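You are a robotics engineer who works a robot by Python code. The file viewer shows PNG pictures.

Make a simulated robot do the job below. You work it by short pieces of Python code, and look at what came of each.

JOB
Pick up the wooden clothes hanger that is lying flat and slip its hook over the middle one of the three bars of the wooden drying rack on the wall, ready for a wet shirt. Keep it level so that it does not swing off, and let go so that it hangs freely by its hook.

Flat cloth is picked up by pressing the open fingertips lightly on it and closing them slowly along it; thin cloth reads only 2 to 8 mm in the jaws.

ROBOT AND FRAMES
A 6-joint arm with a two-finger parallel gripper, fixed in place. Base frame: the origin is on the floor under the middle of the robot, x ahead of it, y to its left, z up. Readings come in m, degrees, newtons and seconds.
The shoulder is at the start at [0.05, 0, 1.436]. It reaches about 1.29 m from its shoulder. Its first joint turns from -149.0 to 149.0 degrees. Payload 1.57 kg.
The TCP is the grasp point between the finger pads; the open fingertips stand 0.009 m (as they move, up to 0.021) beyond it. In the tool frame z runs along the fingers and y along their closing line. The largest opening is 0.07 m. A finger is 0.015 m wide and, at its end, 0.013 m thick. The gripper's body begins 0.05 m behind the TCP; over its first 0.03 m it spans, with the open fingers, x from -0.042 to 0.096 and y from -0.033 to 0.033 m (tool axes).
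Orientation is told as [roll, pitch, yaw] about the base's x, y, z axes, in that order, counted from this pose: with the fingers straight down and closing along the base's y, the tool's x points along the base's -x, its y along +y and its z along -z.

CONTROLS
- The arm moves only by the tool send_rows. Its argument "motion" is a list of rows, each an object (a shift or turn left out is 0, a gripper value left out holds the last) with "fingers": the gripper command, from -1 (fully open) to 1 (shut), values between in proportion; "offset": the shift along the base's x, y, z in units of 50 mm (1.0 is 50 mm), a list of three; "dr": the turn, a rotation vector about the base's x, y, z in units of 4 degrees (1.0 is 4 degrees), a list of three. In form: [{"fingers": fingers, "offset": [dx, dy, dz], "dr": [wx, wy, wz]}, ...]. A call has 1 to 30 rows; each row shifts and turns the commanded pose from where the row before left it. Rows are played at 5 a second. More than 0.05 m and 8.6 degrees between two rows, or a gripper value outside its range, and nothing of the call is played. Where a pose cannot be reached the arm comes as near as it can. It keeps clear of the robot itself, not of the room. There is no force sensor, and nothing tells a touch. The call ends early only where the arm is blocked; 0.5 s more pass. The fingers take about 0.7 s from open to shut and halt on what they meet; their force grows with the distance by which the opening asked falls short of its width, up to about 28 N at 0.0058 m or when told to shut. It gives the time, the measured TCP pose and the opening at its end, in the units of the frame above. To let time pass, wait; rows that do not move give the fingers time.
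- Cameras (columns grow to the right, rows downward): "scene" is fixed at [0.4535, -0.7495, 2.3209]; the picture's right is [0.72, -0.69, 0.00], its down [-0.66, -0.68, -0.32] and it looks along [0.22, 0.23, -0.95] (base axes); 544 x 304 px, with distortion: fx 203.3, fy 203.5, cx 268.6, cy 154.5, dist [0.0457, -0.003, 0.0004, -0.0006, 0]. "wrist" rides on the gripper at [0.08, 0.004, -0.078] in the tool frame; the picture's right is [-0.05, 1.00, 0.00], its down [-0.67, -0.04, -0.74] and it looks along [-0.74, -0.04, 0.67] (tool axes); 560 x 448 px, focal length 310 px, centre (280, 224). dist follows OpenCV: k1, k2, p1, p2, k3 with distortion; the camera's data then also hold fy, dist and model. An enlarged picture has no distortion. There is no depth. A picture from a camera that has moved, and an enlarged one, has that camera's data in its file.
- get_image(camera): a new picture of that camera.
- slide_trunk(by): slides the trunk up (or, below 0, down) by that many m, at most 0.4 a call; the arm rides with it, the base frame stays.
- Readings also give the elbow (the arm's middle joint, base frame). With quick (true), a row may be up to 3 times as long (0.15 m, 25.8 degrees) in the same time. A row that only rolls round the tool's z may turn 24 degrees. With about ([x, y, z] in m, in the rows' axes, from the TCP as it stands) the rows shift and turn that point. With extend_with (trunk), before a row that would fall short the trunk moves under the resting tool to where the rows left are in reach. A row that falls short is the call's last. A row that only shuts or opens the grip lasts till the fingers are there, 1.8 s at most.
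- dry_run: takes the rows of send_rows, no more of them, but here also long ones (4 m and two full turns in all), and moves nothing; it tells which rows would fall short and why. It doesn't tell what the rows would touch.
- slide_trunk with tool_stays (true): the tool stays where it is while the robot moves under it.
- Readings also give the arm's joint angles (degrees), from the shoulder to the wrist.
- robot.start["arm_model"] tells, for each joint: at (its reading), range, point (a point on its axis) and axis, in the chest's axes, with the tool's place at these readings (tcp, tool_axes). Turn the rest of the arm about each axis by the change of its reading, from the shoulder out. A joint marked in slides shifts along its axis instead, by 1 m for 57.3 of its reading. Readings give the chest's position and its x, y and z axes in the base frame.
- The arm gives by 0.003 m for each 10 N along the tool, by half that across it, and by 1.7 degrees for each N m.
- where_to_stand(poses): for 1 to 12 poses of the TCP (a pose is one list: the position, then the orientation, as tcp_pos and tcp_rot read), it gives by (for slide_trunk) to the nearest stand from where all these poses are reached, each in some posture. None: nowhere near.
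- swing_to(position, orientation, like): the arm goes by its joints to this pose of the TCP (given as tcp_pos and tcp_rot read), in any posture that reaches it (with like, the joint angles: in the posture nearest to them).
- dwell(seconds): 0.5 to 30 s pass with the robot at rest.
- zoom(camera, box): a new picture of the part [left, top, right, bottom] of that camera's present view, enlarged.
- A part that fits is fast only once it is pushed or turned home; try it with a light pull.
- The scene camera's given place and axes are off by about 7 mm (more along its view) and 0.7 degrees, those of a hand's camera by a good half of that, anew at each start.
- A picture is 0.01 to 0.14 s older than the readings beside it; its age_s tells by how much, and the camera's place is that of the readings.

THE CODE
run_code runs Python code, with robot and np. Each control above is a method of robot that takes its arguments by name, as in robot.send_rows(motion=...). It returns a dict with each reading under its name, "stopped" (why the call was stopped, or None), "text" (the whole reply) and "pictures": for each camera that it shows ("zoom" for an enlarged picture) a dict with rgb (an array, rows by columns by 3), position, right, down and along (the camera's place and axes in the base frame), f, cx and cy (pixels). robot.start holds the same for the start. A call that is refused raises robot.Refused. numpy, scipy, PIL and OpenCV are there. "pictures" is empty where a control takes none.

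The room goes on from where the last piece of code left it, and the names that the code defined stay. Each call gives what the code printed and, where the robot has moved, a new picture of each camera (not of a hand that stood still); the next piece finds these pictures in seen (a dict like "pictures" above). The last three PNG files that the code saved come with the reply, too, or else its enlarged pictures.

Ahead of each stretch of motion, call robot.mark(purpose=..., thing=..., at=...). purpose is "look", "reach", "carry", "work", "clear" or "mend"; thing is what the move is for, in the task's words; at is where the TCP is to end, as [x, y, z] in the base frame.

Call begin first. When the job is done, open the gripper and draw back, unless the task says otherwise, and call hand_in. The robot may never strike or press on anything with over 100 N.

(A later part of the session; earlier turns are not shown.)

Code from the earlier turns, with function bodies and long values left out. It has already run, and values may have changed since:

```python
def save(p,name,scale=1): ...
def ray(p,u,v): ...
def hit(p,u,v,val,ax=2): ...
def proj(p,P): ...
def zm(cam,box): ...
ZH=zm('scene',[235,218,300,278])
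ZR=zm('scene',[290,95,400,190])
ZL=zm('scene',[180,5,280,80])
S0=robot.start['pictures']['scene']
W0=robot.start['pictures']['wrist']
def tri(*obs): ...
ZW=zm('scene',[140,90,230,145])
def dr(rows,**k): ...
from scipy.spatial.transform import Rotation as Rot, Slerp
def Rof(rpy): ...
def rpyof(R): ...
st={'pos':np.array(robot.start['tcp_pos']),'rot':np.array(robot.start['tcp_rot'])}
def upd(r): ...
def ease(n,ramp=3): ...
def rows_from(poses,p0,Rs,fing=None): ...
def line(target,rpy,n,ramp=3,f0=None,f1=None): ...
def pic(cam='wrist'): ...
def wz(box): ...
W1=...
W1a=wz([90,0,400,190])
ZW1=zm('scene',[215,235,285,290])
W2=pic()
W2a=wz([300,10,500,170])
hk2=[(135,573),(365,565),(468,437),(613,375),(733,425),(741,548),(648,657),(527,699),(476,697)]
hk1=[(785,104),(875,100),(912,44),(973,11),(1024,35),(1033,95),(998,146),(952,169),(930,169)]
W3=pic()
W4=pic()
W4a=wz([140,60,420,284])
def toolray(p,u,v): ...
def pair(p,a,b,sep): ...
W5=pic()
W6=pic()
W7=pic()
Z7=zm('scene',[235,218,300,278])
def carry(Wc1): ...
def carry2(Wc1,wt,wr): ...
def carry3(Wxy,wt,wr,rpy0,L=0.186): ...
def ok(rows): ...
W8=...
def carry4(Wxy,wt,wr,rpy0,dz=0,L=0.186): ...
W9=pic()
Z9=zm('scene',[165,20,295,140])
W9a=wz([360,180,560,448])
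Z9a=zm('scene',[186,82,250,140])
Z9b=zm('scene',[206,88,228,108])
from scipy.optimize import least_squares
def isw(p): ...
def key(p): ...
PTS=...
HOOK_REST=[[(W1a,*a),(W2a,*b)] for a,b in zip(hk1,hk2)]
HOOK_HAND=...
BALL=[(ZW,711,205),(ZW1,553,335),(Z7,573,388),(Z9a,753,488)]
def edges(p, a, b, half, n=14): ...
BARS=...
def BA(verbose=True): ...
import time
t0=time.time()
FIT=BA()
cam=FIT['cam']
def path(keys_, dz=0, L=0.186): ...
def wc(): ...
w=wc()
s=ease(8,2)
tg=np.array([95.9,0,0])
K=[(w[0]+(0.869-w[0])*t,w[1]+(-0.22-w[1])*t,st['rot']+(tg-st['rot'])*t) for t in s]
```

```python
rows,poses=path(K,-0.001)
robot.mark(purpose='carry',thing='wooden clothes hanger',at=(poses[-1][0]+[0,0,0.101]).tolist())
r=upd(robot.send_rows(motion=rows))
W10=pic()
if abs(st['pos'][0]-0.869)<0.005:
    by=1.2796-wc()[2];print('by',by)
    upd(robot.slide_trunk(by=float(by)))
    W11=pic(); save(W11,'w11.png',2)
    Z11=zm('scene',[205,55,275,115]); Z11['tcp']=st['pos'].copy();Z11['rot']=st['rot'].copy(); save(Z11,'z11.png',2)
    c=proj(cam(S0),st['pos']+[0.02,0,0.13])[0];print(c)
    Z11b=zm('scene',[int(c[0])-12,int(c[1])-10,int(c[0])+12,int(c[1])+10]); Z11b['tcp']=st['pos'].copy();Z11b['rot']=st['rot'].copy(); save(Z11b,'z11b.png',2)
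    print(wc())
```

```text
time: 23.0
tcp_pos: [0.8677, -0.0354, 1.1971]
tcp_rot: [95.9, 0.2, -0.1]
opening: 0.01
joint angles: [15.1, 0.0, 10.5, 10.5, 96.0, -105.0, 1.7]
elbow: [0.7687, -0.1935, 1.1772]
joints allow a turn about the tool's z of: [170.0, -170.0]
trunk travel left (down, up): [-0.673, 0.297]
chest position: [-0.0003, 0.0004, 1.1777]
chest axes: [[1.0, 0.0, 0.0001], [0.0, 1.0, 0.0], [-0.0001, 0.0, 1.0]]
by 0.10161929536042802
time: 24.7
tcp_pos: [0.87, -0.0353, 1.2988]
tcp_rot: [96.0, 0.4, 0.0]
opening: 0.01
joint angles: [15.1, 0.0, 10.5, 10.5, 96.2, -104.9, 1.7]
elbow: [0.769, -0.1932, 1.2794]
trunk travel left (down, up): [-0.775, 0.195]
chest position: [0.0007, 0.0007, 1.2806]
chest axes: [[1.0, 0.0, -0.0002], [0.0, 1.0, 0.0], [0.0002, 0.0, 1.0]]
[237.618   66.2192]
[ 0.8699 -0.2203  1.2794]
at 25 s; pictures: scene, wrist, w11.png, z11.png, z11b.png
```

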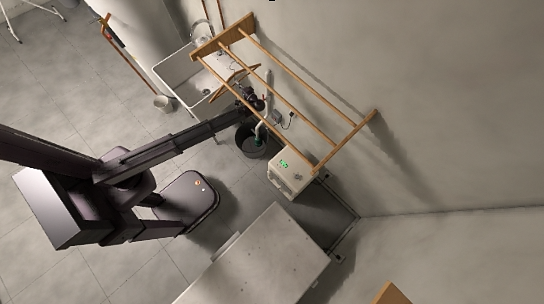

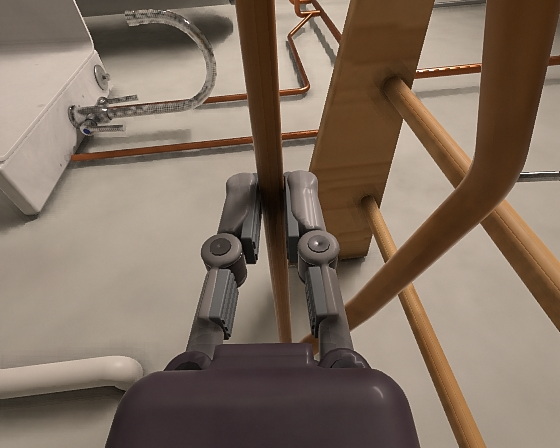

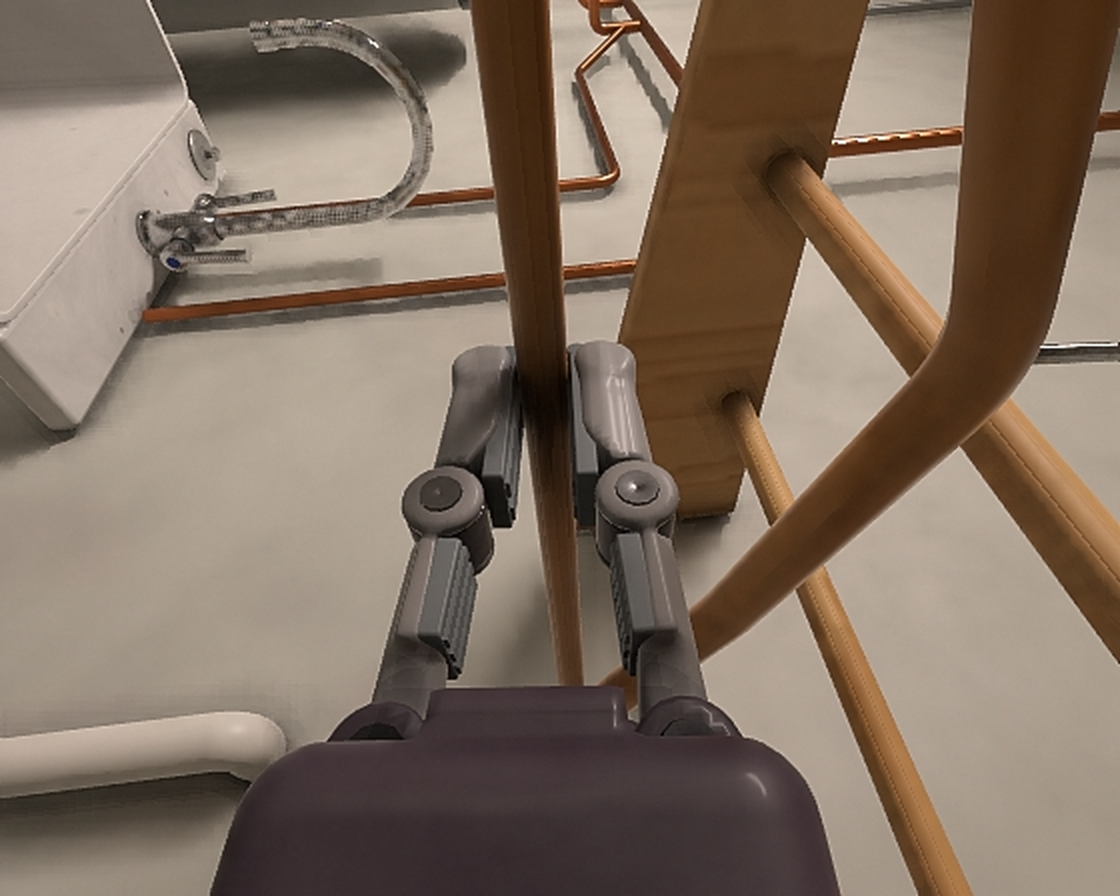

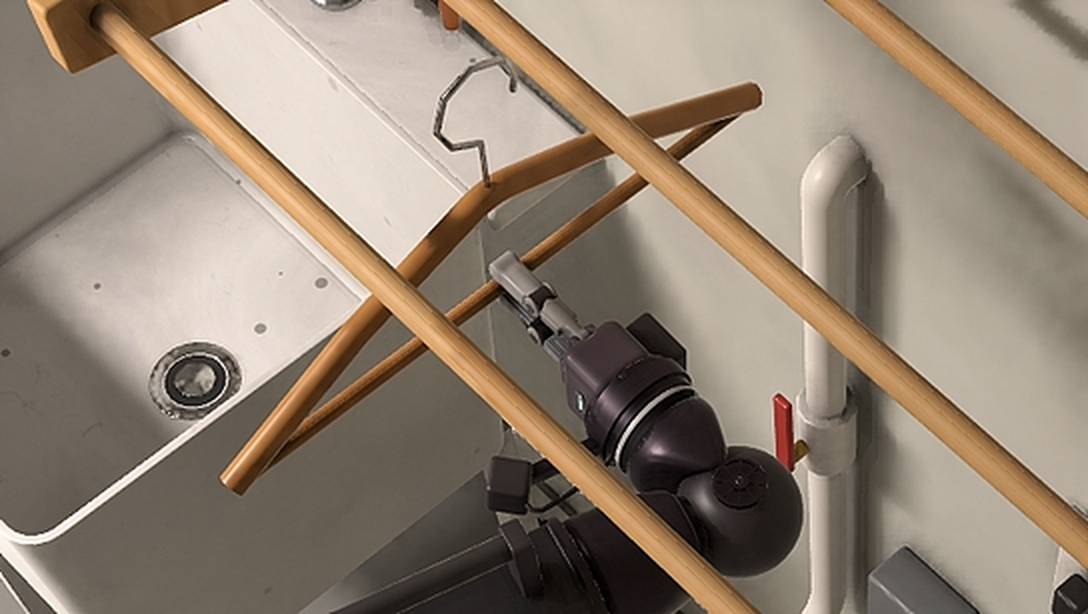

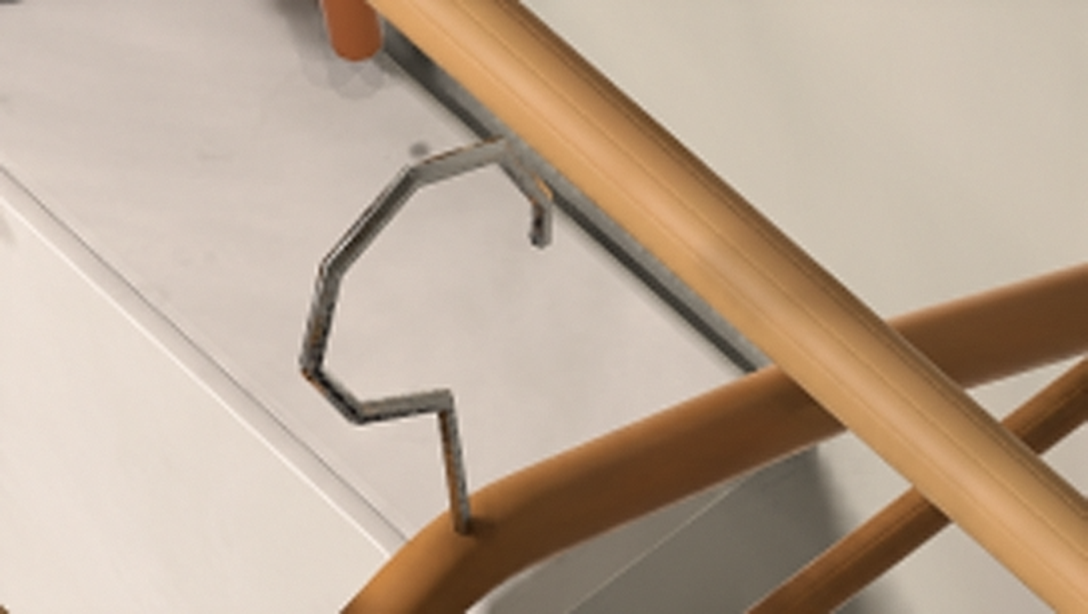

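```python
ob=[(462,528),(446,402),(357,413),(311,368),(328,268),(413,176),(502,149),(542,198),(540,244)]
Ht=FIT['Ht'];R=Rof(st['rot'])
print('pred-obs',proj(cam(Z11b),st['pos']+Ht@R.T)*2-np.array(ob))
for o,(u,v) in zip(HOOK_HAND,ob): o.append((Z11b,u,v))
BALL.append((Z11,738,511))
BARS['mid']+=edges(W11,(845,250),(905,325),55,6)+edges(W11,(1020,475),(1090,565),70,6)+edges(Z11b,(470,20),(740,270),95,6)
BARS['back']+=edges(W11,(835,620),(935,880),42,10)
PTS['e_mid'].append((W11,788,172));PTS['e_back'].append((W11,736,403));PTS['e_front']=[(ZL,268,417),(W9,1117,238)]
BARS['front']+=[]
FIT=BA();cam=FIT['cam'];B=FIT['B'];Ht=FIT['Ht']
def bar_in_hand(t,R):
    # the middle bar's crossing of the hanger's plane, as (ahead, up) from the TCP
    X=np.array([B[2],0,B[3]]);d=np.array([B[6],1,B[7]]);o=R.T@(X-t);dd=R.T@d;q=o+dd*(0.015-o[2])/dd[2];return np.array([-q[0],q[1]])
t,R=FIT['tool'](W11);print(t-st['pos'],bar_in_hand(t,R),bar_in_hand(st['pos'],Rof(st['rot'])))
```

```text
pred-obs [[12.9849 -1.5325]
 [11.8482 -3.65  ]
 [14.1342  0.1681]
 [12.0751 -2.2567]
 [16.8839 -4.1644]
 [13.7542 -3.8233]
 [10.9033  1.7872]
 [10.4228  1.796 ]
 [12.3281 -4.1596]]
prior 0.46 1.4; s1 0.29 0.7; s2 0.23 0.5; s3 0.27 0.6; s4 0.22 0.4; s5 0.28 0.5; s6 0.35 0.8; red 0.2 0.5; dial 0.27 0.4; d1 0.28 0.5; d2 0.35 0.6; e_mid 0.61 1.3; e_back 0.62 1.2; e_front 0.13 0.2; hrest 0.62 1.6; hhand 0.52 1.2; ball 0.52 1.0; fing 0.25 0.4; front 0.65 3.6; mid 0.89 5.2; back 0.17 0.4; 
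scene [ 0.3461 -0.2291  0.1961] [-0.0035  0.0049  0.0069] wrist [-0.1047  0.2024 -0.2653] [0.0036 0.0025 0.0022]
g [ 0.0002 -0.0038  0.0008  0.0054 -0.0022 -0.0058]
bars [0.7454 1.4982 0.9208 1.4277 1.071  1.4278 0.0002 0.0007 0.0088] sd [0.0093 0.026  0.001  0.0009 0.0013 0.0009 0.0018 0.0029 0.0001]
hook in tool
 [[ 0.0051  0.0907  0.0144]
 [ 0.0049  0.1253  0.0147]
 [ 0.0231  0.1367  0.015 ]
 [ 0.0312  0.1555  0.0151]
 [ 0.0237  0.1744  0.0155]
 [ 0.0048  0.1816  0.0155]
 [-0.0134  0.173   0.0156]
 [-0.0204  0.1557  0.0153]
 [-0.0189  0.1468  0.0147]]
{'s1': array([ 0.5737, -0.8202,  0.8493]), 's2': array([ 0.576 , -0.9798,  0.8496]), 's3': array([ 0.4583, -1.0069,  0.8497]), 's4': array([ 0.3861, -1.0494,  0.85  ]), 's5': array([ 0.3471, -1.0198,  0.8502]), 's6': array([ 0.3081, -0.8026,  0.8486]), 'red': array([ 1.1476, -0.0884,  0.5998]), 'dial': array([ 0.891 , -0.6287,  0.6321]), 'd1': array([ 0.8466, -0.4388,  0.6194]), 'd2': array([ 0.8467, -0.4687,  0.6189]), 'e_mid': array([0.9204, 0.1681, 1.4279]), 'e_back': array([1.0716, 0.1688, 1.4278]), 'e_front': array([0.7719, 0.1683, 1.4278])}
[-0.0008  0.0006 -0.    ] [0.0508 0.1284] [0.0499 0.1284]
at 25 s; pictures: none, as the robot has not moved
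```

```python
w=wc();xo=-0.0008
A=[0.045,0.036,0.027,0.0195,0.0135,0.0082,0.0035,-0.001,-0.004,-0.0048]
PH=[96,96,96,95.8,95.0,93.9,92.6,91.3,90.4,90.0]
K=[(B[2]-a-xo,-0.2203,np.array([ph,st['rot'][1]*(1-min(1,(i+1)/4)),0])) for i,(a,ph) in enumerate(zip(A,PH))]
hk=np.stack([-Ht[:,0],Ht[:,1]],1)
def clear(q):
    m=9
    for a,b in zip(hk[:-1],hk[1:]):
        t=np.clip((q-a)@(b-a)/((b-a)@(b-a)),0,1);m=min(m,np.linalg.norm(q-a-t*(b-a)))
    return m-0.0089-0.0018
rows,poses=path(K,0)
for P,R in poses:
    q=bar_in_hand(P+[xo,0,0],R);print(P,q,round(clear(q),4))
for dz in np.arange(-0.003,0.0031,0.001): print(round(dz,4),ok(path(K,dz)[0]))
```

```text
[ 0.8767 -0.0353  1.2988] [0.0442 0.1283] 0.0207
[ 0.8857 -0.0353  1.2988] [0.0355 0.1282] 0.0143
[ 0.8947 -0.0353  1.2988] [0.0267 0.1281] 0.0096
[ 0.9021 -0.0353  1.2982] [0.0195 0.1287] 0.0074
[ 0.9081 -0.035   1.2956] [0.0135 0.1313] 0.0057
[ 0.9134 -0.0347  1.292 ] [0.0082 0.135 ] 0.0052
[ 0.9181 -0.0345  1.2878] [0.0035 0.1394] 0.0057
[ 0.9226 -0.0343  1.2836] [-0.001   0.1438] 0.0071
[ 0.9256 -0.0343  1.2807] [-0.004  0.147] 0.0082
[ 0.9264 -0.0343  1.2794] [-0.0048  0.1484] 0.0089
-0.003 ok
-0.002 ok
-0.001 ok
0.0 ok
0.001 ok
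0.002 ok
0.003 ok
at 25 s; pictures: scene, wrist
```

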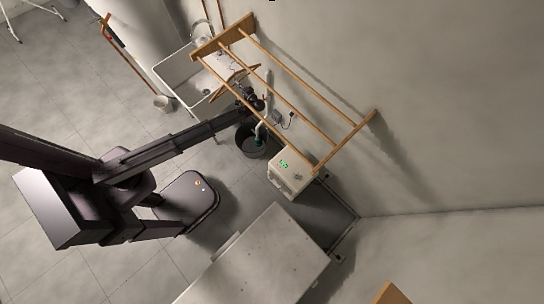

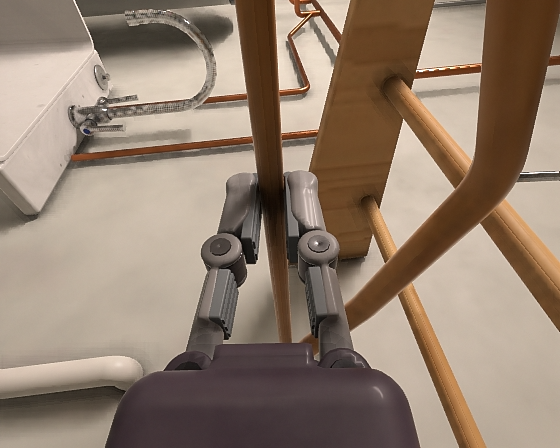

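```python
rows,poses=path(K,0)
robot.mark(purpose='carry',thing='wooden clothes hanger',at=poses[-1][0].tolist())
upd(robot.send_rows(motion=rows))
def look(tag):
    Wn=pic(); save(Wn,f'w{tag}.png',2)
    c=proj(cam(S0),[0.92,-0.02,1.42])[0]
    Zn=zm('scene',[int(c[0])-12,int(c[1])-9,int(c[0])+12,int(c[1])+11]); Zn['tcp']=st['pos'].copy();Zn['rot']=st['rot'].copy(); save(Zn,f'z{tag}b.png',2)
    Zw=zm('scene',[210,50,280,110]); save(Zw,f'z{tag}.png',2)
    return Wn,Zn,Zw
W12,Z12b,Z12=look(12)
print(bar_in_hand(st['pos'],Rof(st['rot'])))
print(proj(cam(Z12b),st['pos']+Ht@Rof(st['rot']).T)*2)
```

```text
time: 27.1
tcp_pos: [0.9244, -0.035, 1.2808]
tcp_rot: [90.0, -0.4, -0.1]
opening: 0.01
joint angles: [14.2, 0.0, 12.1, 12.1, 89.9, -104.0, -0.4]
elbow: [0.8268, -0.1948, 1.2792]
joints allow a turn about the tool's z of: [170.0, -170.0]
trunk travel left (down, up): [-0.775, 0.195]
chest position: [0.0005, 0.0007, 1.2809]
chest axes: [[1.0, 0.0, 0.0], [0.0, 1.0, 0.0], [0.0, 0.0, 1.0]]
[-0.0026  0.1469]
[[606.1688 499.4212]
 [579.9852 360.76  ]
 [492.2957 369.4138]
 [440.7745 316.0316]
 [454.981  208.771 ]
 [532.2508 115.8596]
 [618.7851  96.2538]
 [662.5645 151.4771]
 [664.7182 196.4382]]
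at 27 s; pictures: scene, wrist, w12.png, z12b.png, z12.png
```

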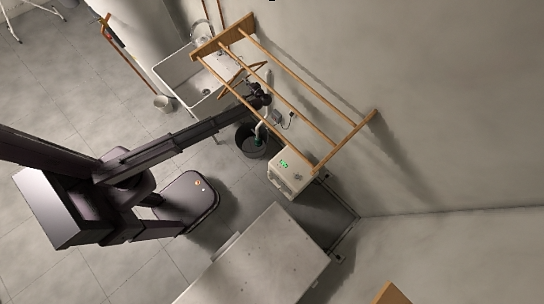

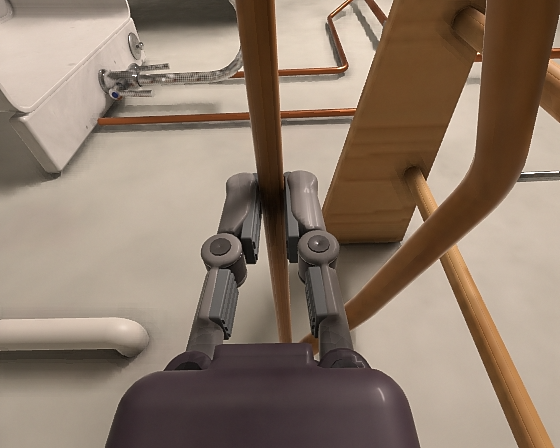

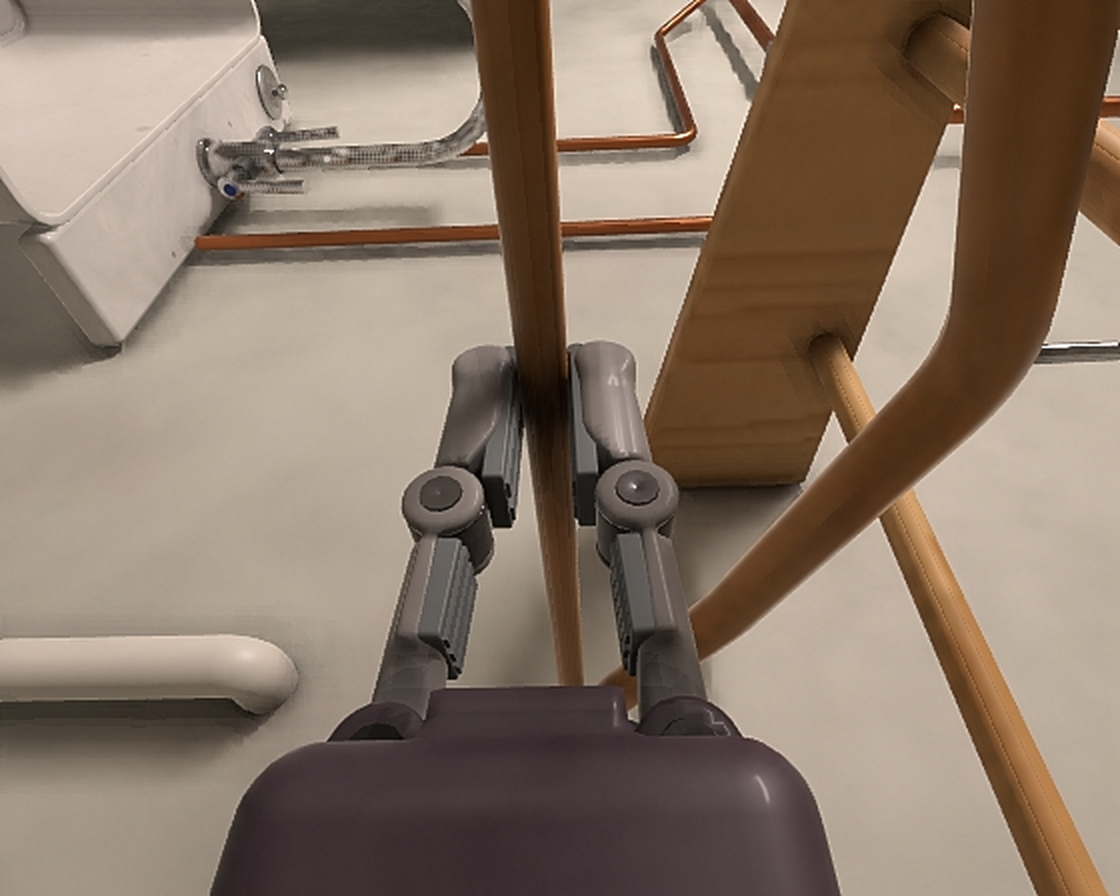

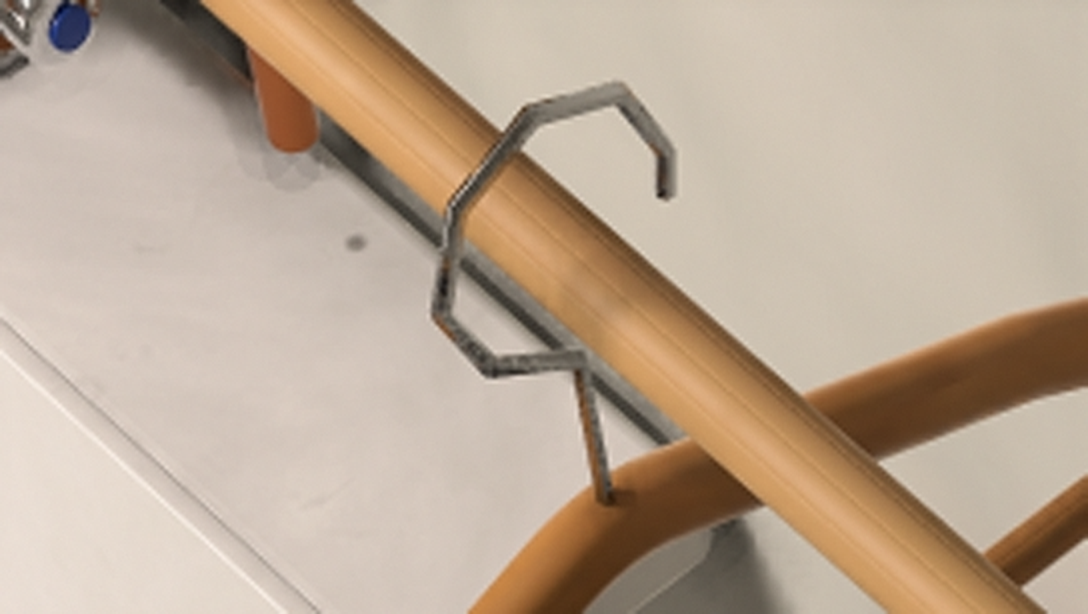

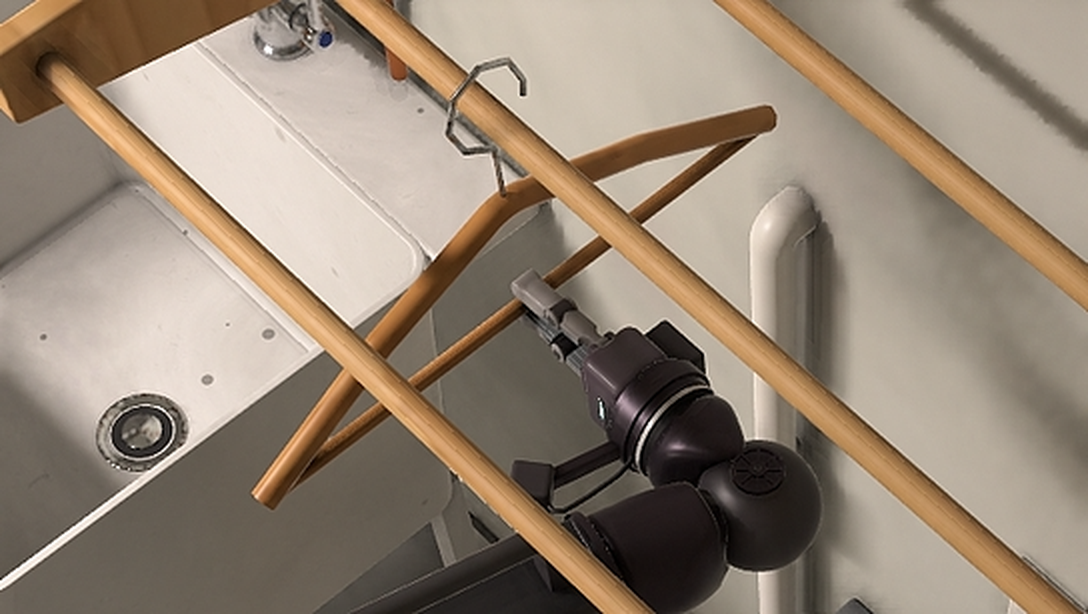

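```python
robot.mark(purpose='carry',thing='wooden clothes hanger',at=(st['pos']+[0,0,-0.0215]).tolist())
upd(robot.slide_trunk(by=-0.0215))
W13,Z13b,Z13=look(13)
q=bar_in_hand(st['pos'],Rof(st['rot']));print(q,clear(q))
print(proj(cam(Z13b),st['pos']+Ht@Rof(st['rot']).T)*2)
```

```text
time: 28.0
tcp_pos: [0.9249, -0.0339, 1.2599]
tcp_rot: [90.2, -0.3, -0.1]
opening: 0.01
joint angles: [14.2, 0.0, 12.1, 12.1, 90.2, -104.0, -0.3]
elbow: [0.8248, -0.1987, 1.2599]
trunk travel left (down, up): [-0.754, 0.216]
chest position: [-0.0001, 0.0002, 1.2592]
chest axes: [[1.0, 0.0, 0.0], [0.0, 1.0, 0.0], [0.0, 0.0, 1.0]]
[-0.0032  0.1678] 0.0011164375275724034
[[620.2924 574.6335]
 [595.6359 440.6563]
 [509.8703 450.1143]
 [459.9291 399.1183]
 [474.5586 295.1423]
 [550.6678 204.294 ]
 [635.3134 184.166 ]
 [677.7287 237.0051]
 [679.5643 280.5465]]
at 28 s; pictures: scene, wrist, w13.png, z13b.png, z13.png
```

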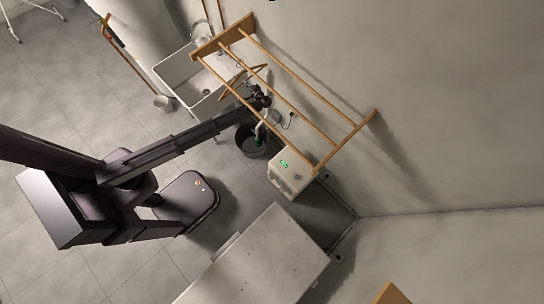

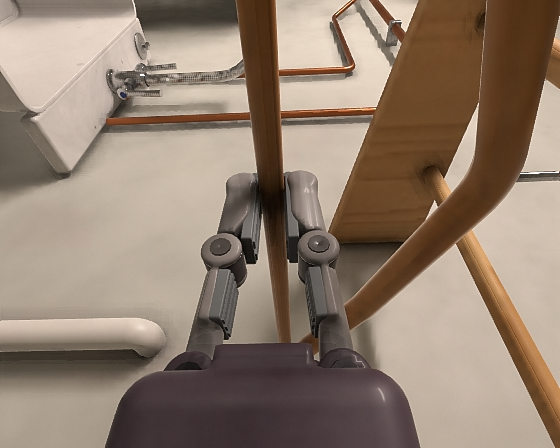

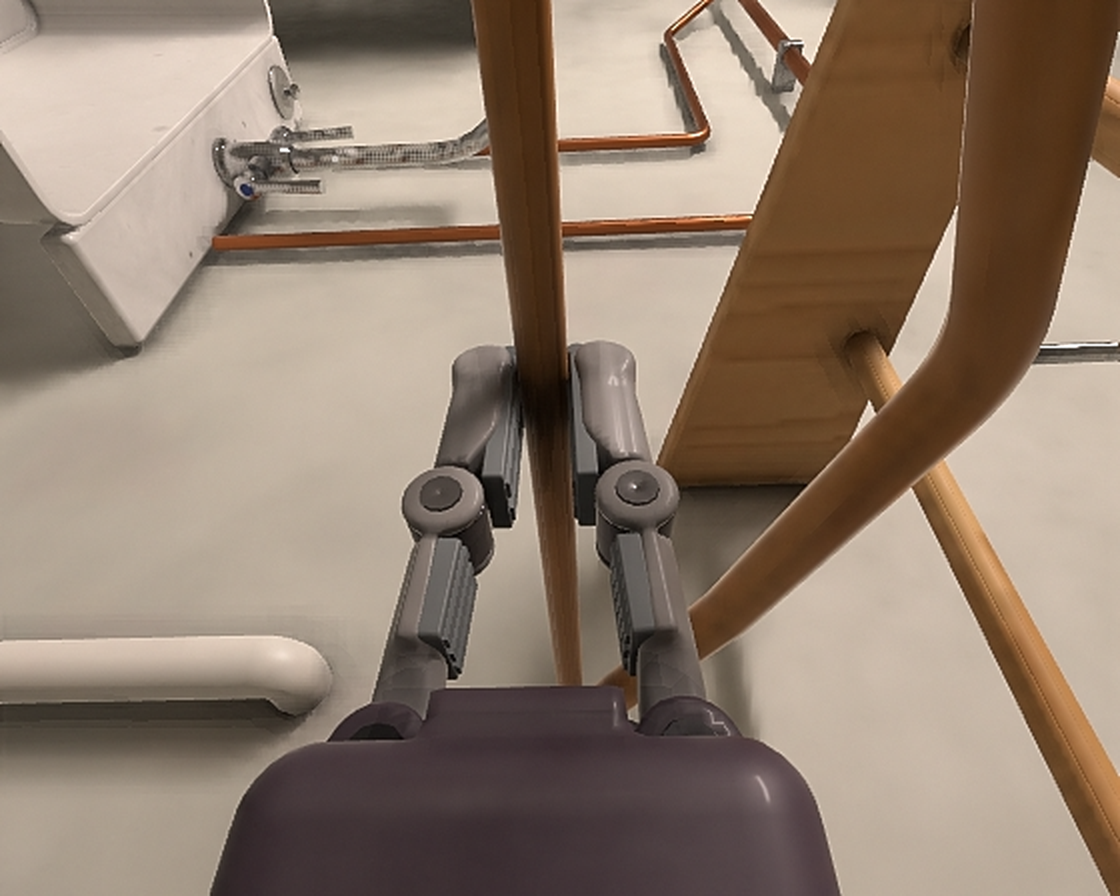

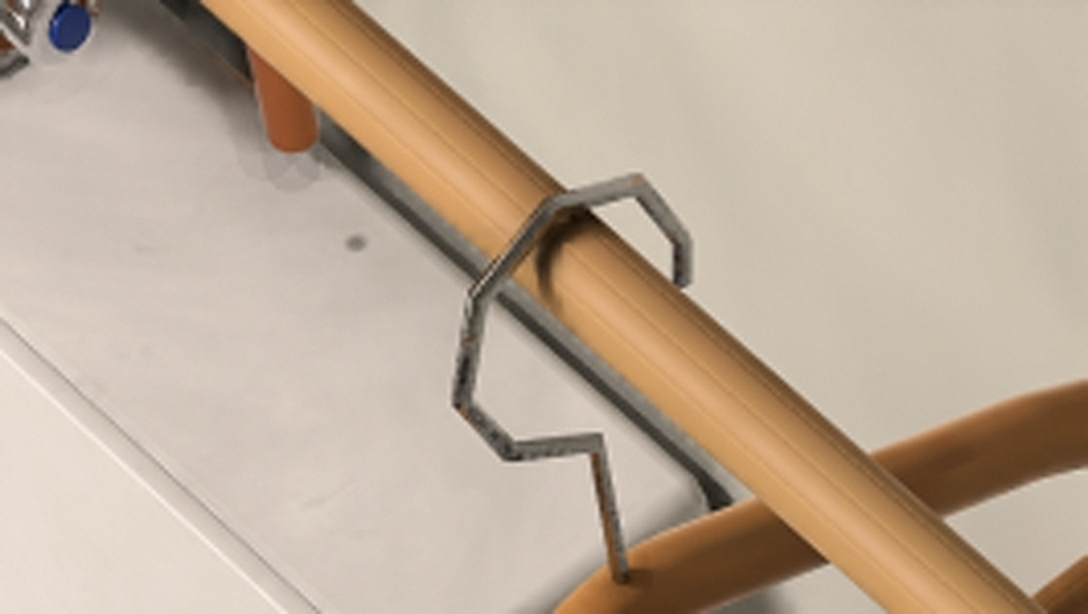

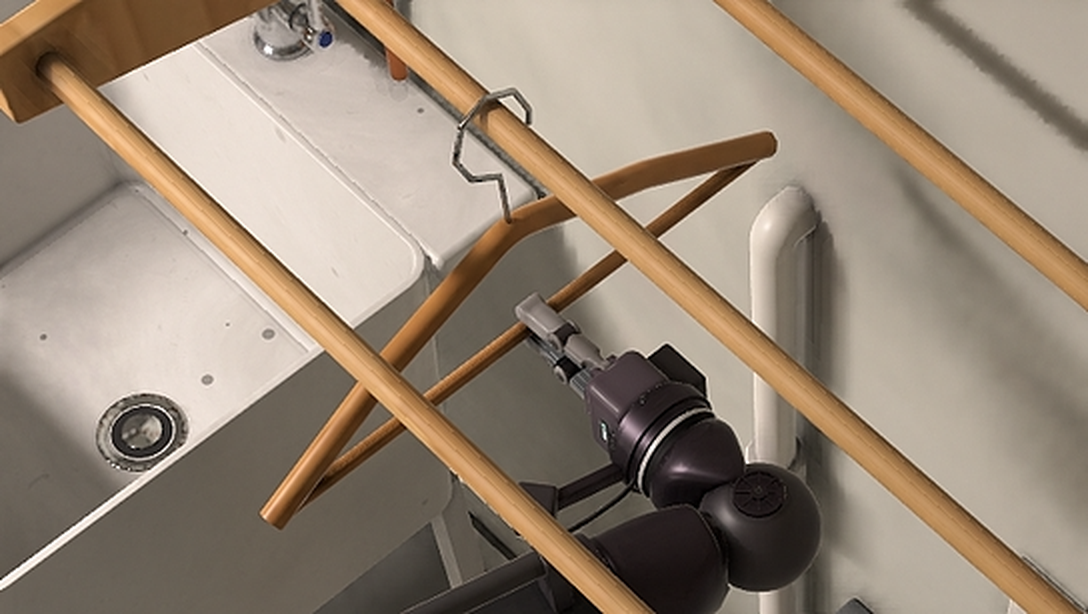

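```python
robot.mark(purpose='clear',thing='wooden clothes hanger',at=st['pos'].tolist())
upd(robot.send_rows(motion=[{'fingers':0.6},{'fingers':0.3},{'fingers':-0.3},{'fingers':-1.0}]))
W14,Z14b,Z14=look(14)
w=wc()
ys=[-0.228,-0.243,-0.262,-0.282,-0.300,-0.316,-0.330,-0.342,-0.351,-0.357,-0.36]
xs=[0.925,0.924,0.918,0.902,0.872,0.835,0.795,0.755,0.72,0.693,0.68]
yw=[0,-0.3,-1.2,-2.8,-5,-7.3,-9.6,-11.7,-13.4,-14.5,-15]
K=[(x,y,np.array([st['rot'][0],0,a])) for x,y,a in zip(xs,ys,yw)]
for dz in np.arange(-0.003,0.0031,0.001): print(round(dz,4),ok(path(K,dz)[0]))
print(max(np.linalg.norm(r['offset']) for r in path(K)[0]))
```

```text
time: 29.7
tcp_pos: [0.9236, -0.0347, 1.2581]
tcp_rot: [89.8, -0.2, -0.2]
opening: 0.0698
joint angles: [14.2, 0.0, 12.1, 12.1, 89.8, -104.0, -0.3]
elbow: [0.8248, -0.1987, 1.2599]
joints allow a turn about the tool's z of: [170.0, -170.0]
trunk travel left (down, up): [-0.754, 0.216]
chest position: [-0.0001, 0.0002, 1.2592]
chest axes: [[1.0, 0.0, 0.0], [0.0, 1.0, 0.0], [0.0, 0.0, 1.0]]
-0.003  row 5 (row 5: th
-0.002 ok
-0.001 ok
0.0 ok
0.001 ok
0.002 ok
0.003 ok
0.7187949546403193
at 30 s; pictures: scene, wrist, w14.png, z14b.png, z14.png
```

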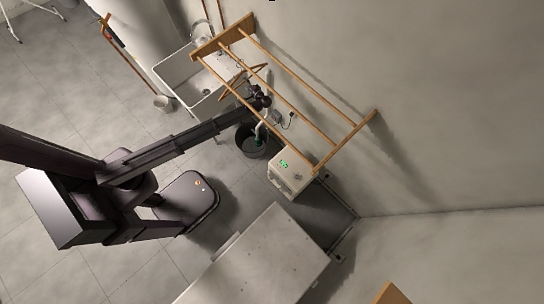

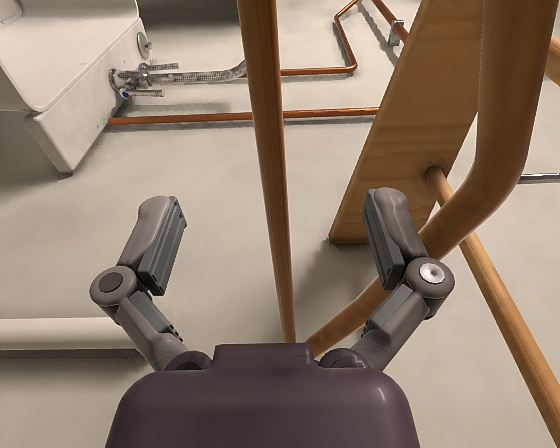

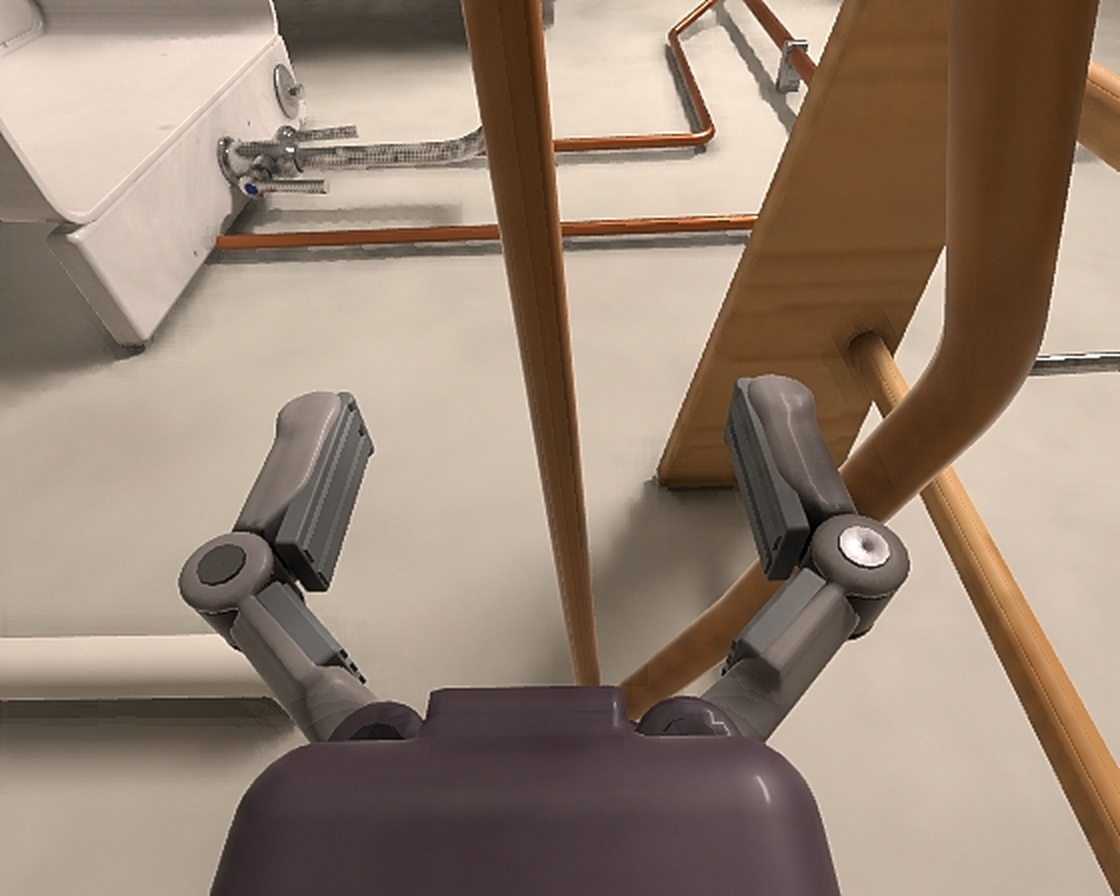

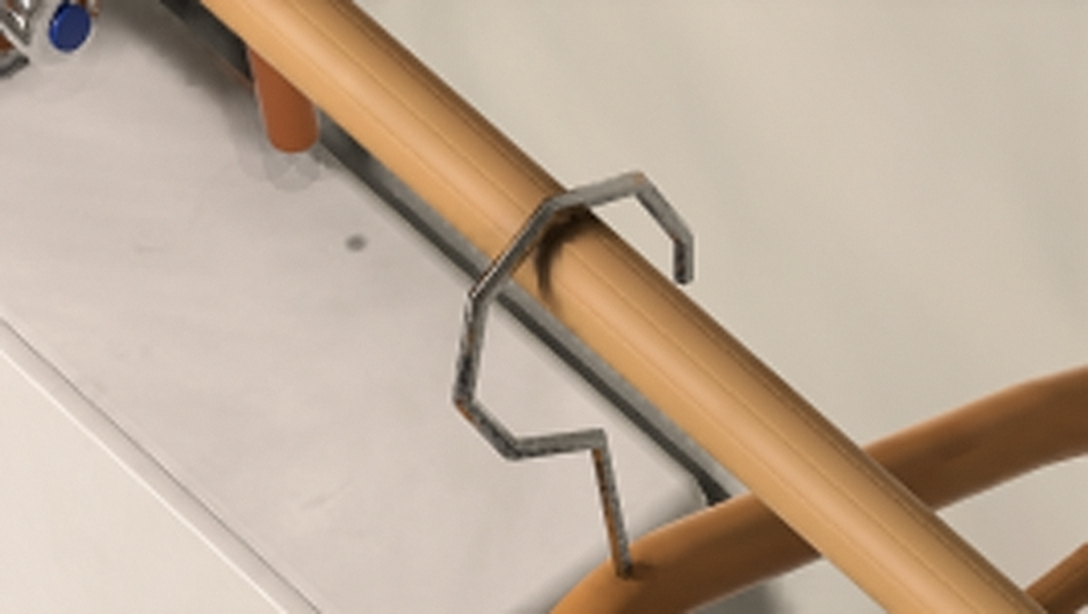

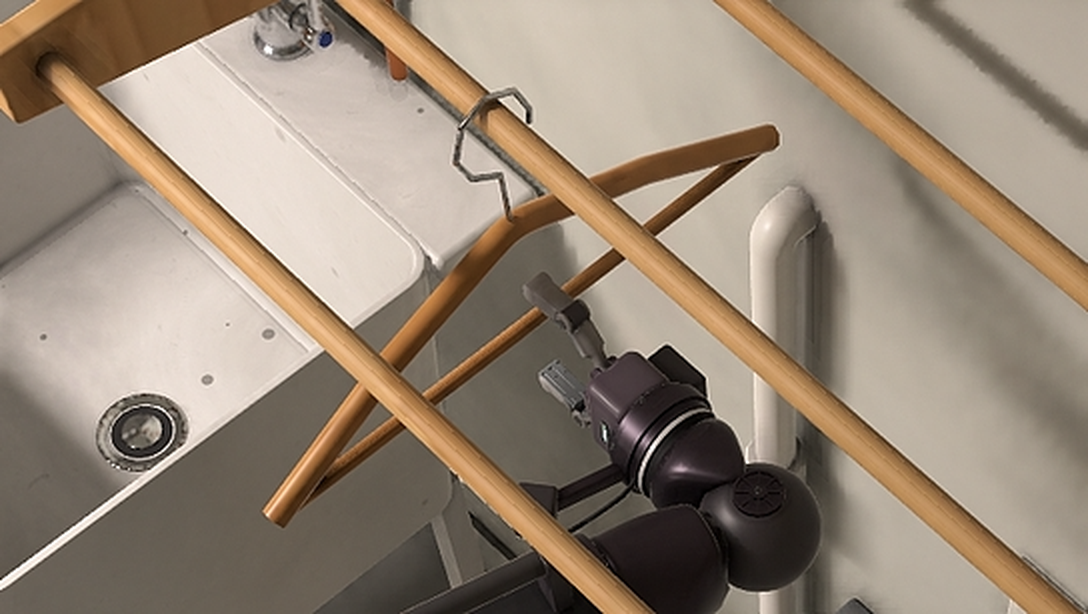

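```python
rows,poses=path(K,0.0005)
robot.mark(purpose='clear',thing='wooden clothes hanger',at=poses[-1][0].tolist())
upd(robot.send_rows(motion=rows))
W15,Z15b,Z15=look(15)
```

```text
time: 32.8
tcp_pos: [0.7293, -0.1812, 1.2595]
tcp_rot: [89.9, -0.3, -14.8]
opening: 0.0698
joint angles: [29.7, 0.0, 7.1, 7.1, 89.9, -104.9, -0.3]
elbow: [0.5953, -0.3132, 1.2597]
joints allow a turn about the tool's z of: [170.0, -170.0]
trunk travel left (down, up): [-0.754, 0.216]
chest position: [-0.0001, 0.0003, 1.2592]
chest axes: [[1.0, 0.0, 0.0], [0.0, 1.0, -0.0001], [0.0, 0.0001, 1.0]]
at 33 s; pictures: scene, wrist, w15.png, z15b.png, z15.png
```

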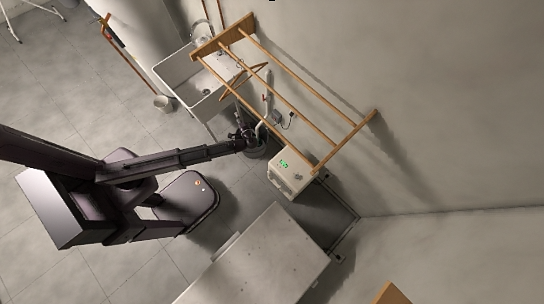

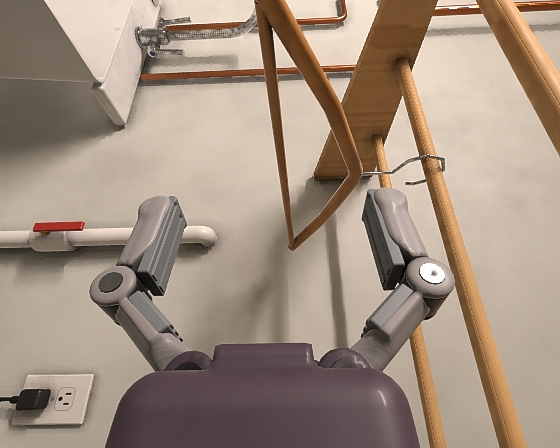

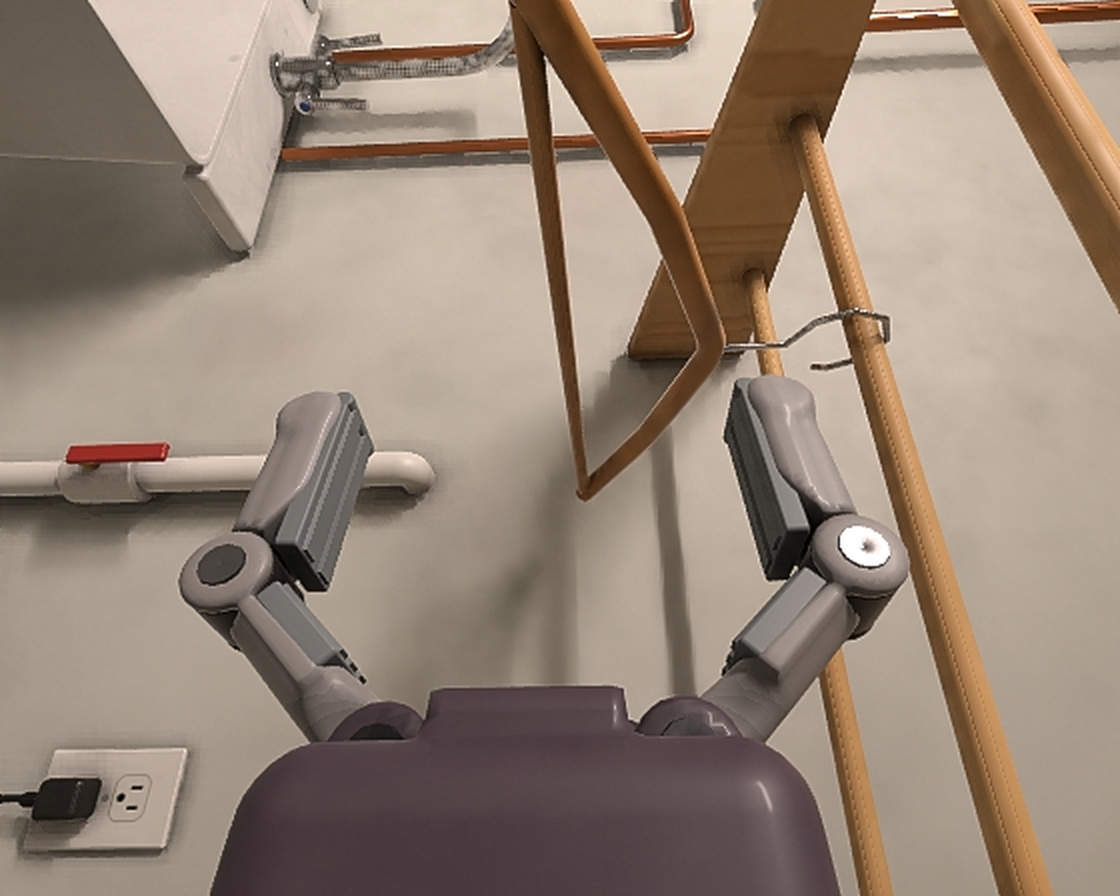

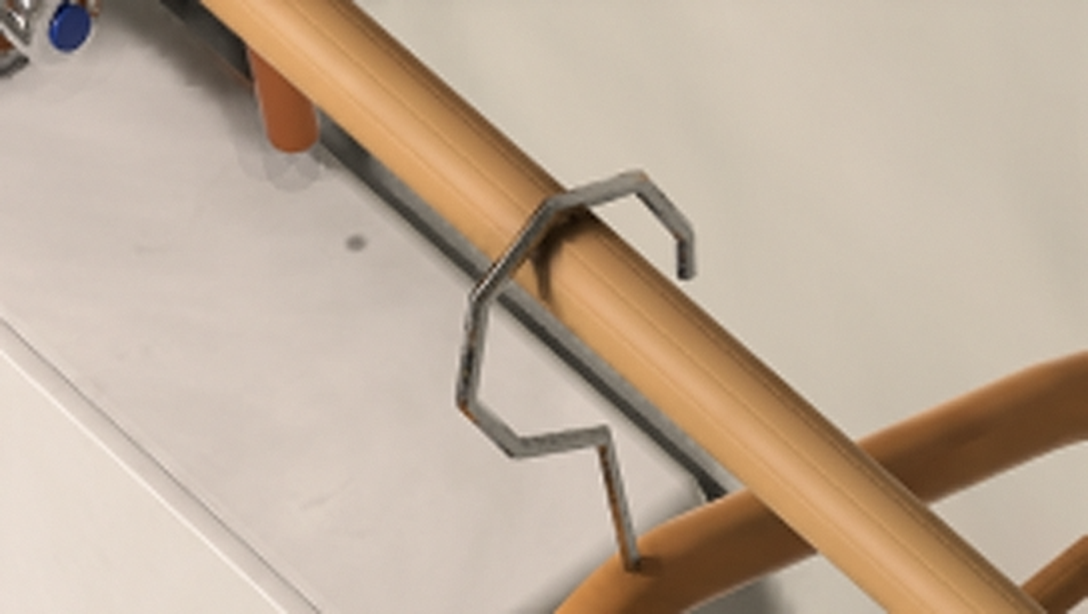

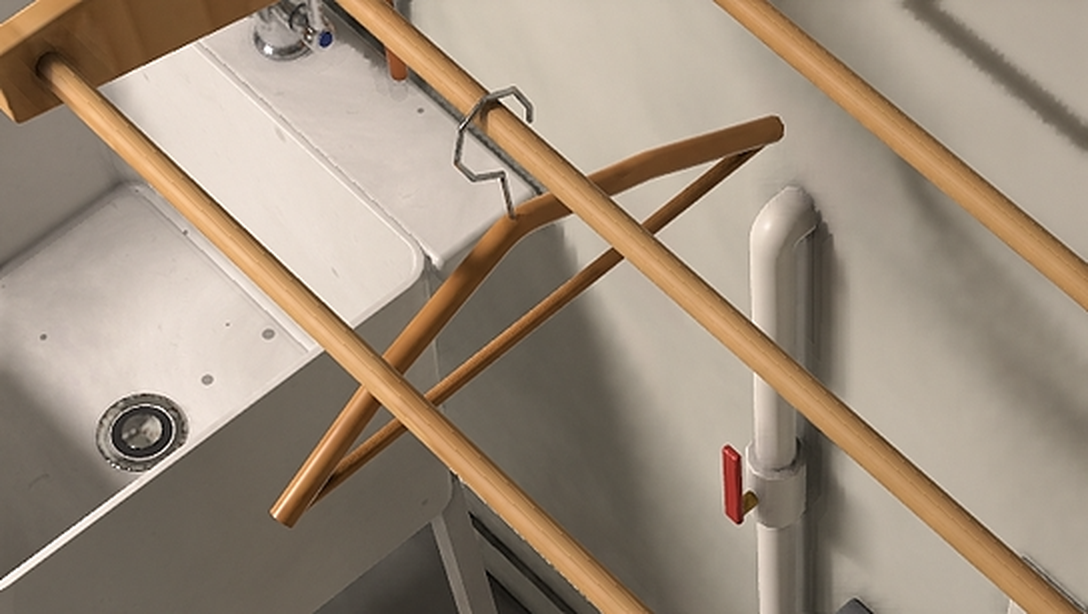

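```python
def ends():
    p=zm('scene',[210,50,280,110]);im=p['rgb'].astype(float);s=(im[...,0]-im[...,2])/(im.sum(2)+30)>0.16
    out=[]
    for (x0,y0,x1,y1),d in [((360,45,410,85),(1,-.5)),((115,235,165,280),(-.7,1))]:
        ys,xs=np.nonzero(s[y0:y1,x0:x1]);xs=xs+x0;ys=ys+y0;k=xs*d[0]+ys*d[1];m=k>k.max()-5
        out.append(hit(cam(p),xs[m].mean()+.5,ys[m].mean()+.5,-0.0195,1))
    KEEP.append(p);return out
KEEP=[]
robot.dwell(seconds=4)
for i in range(4):
    e=ends();print(e,'tilt',round(np.degrees(np.arctan2(e[0][2]-e[1][2],e[0][0]-e[1][0])),2))
    robot.dwell(seconds=0.6)
save(KEEP[-1],'zend.png',2)
```

```text
[array([ 1.1302, -0.0195,  1.2673]), array([ 0.7277, -0.0195,  1.2536])] tilt 1.94
[array([ 1.1302, -0.0195,  1.2673]), array([ 0.7275, -0.0195,  1.254 ])] tilt 1.89
[array([ 1.1303, -0.0195,  1.2671]), array([ 0.7274, -0.0195,  1.2536])] tilt 1.91
[array([ 1.1302, -0.0195,  1.2673]), array([ 0.7273, -0.0195,  1.2537])] tilt 1.93
at 39 s; pictures: scene, wrist, zend.png
```

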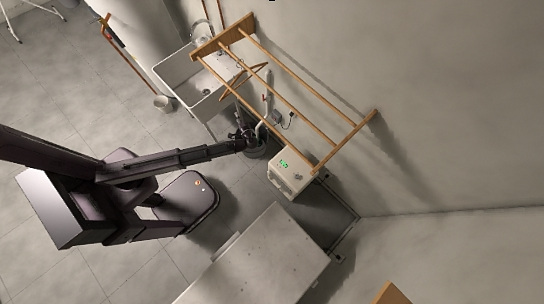

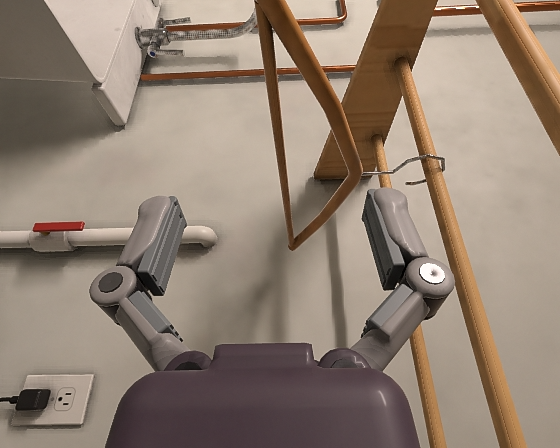

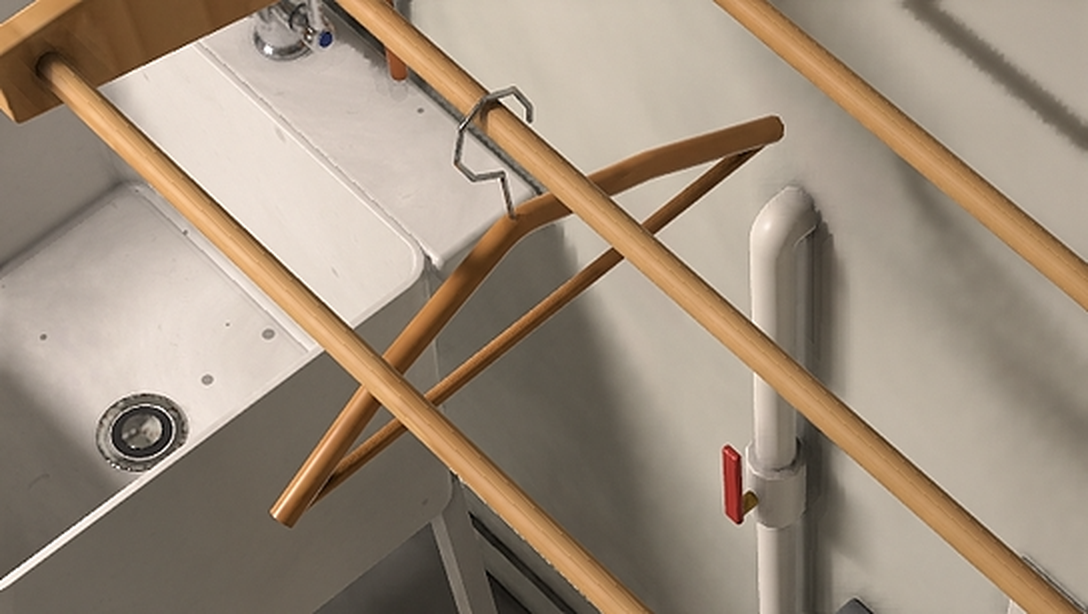

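Request:
hand_in()

```text
Handed in.
```

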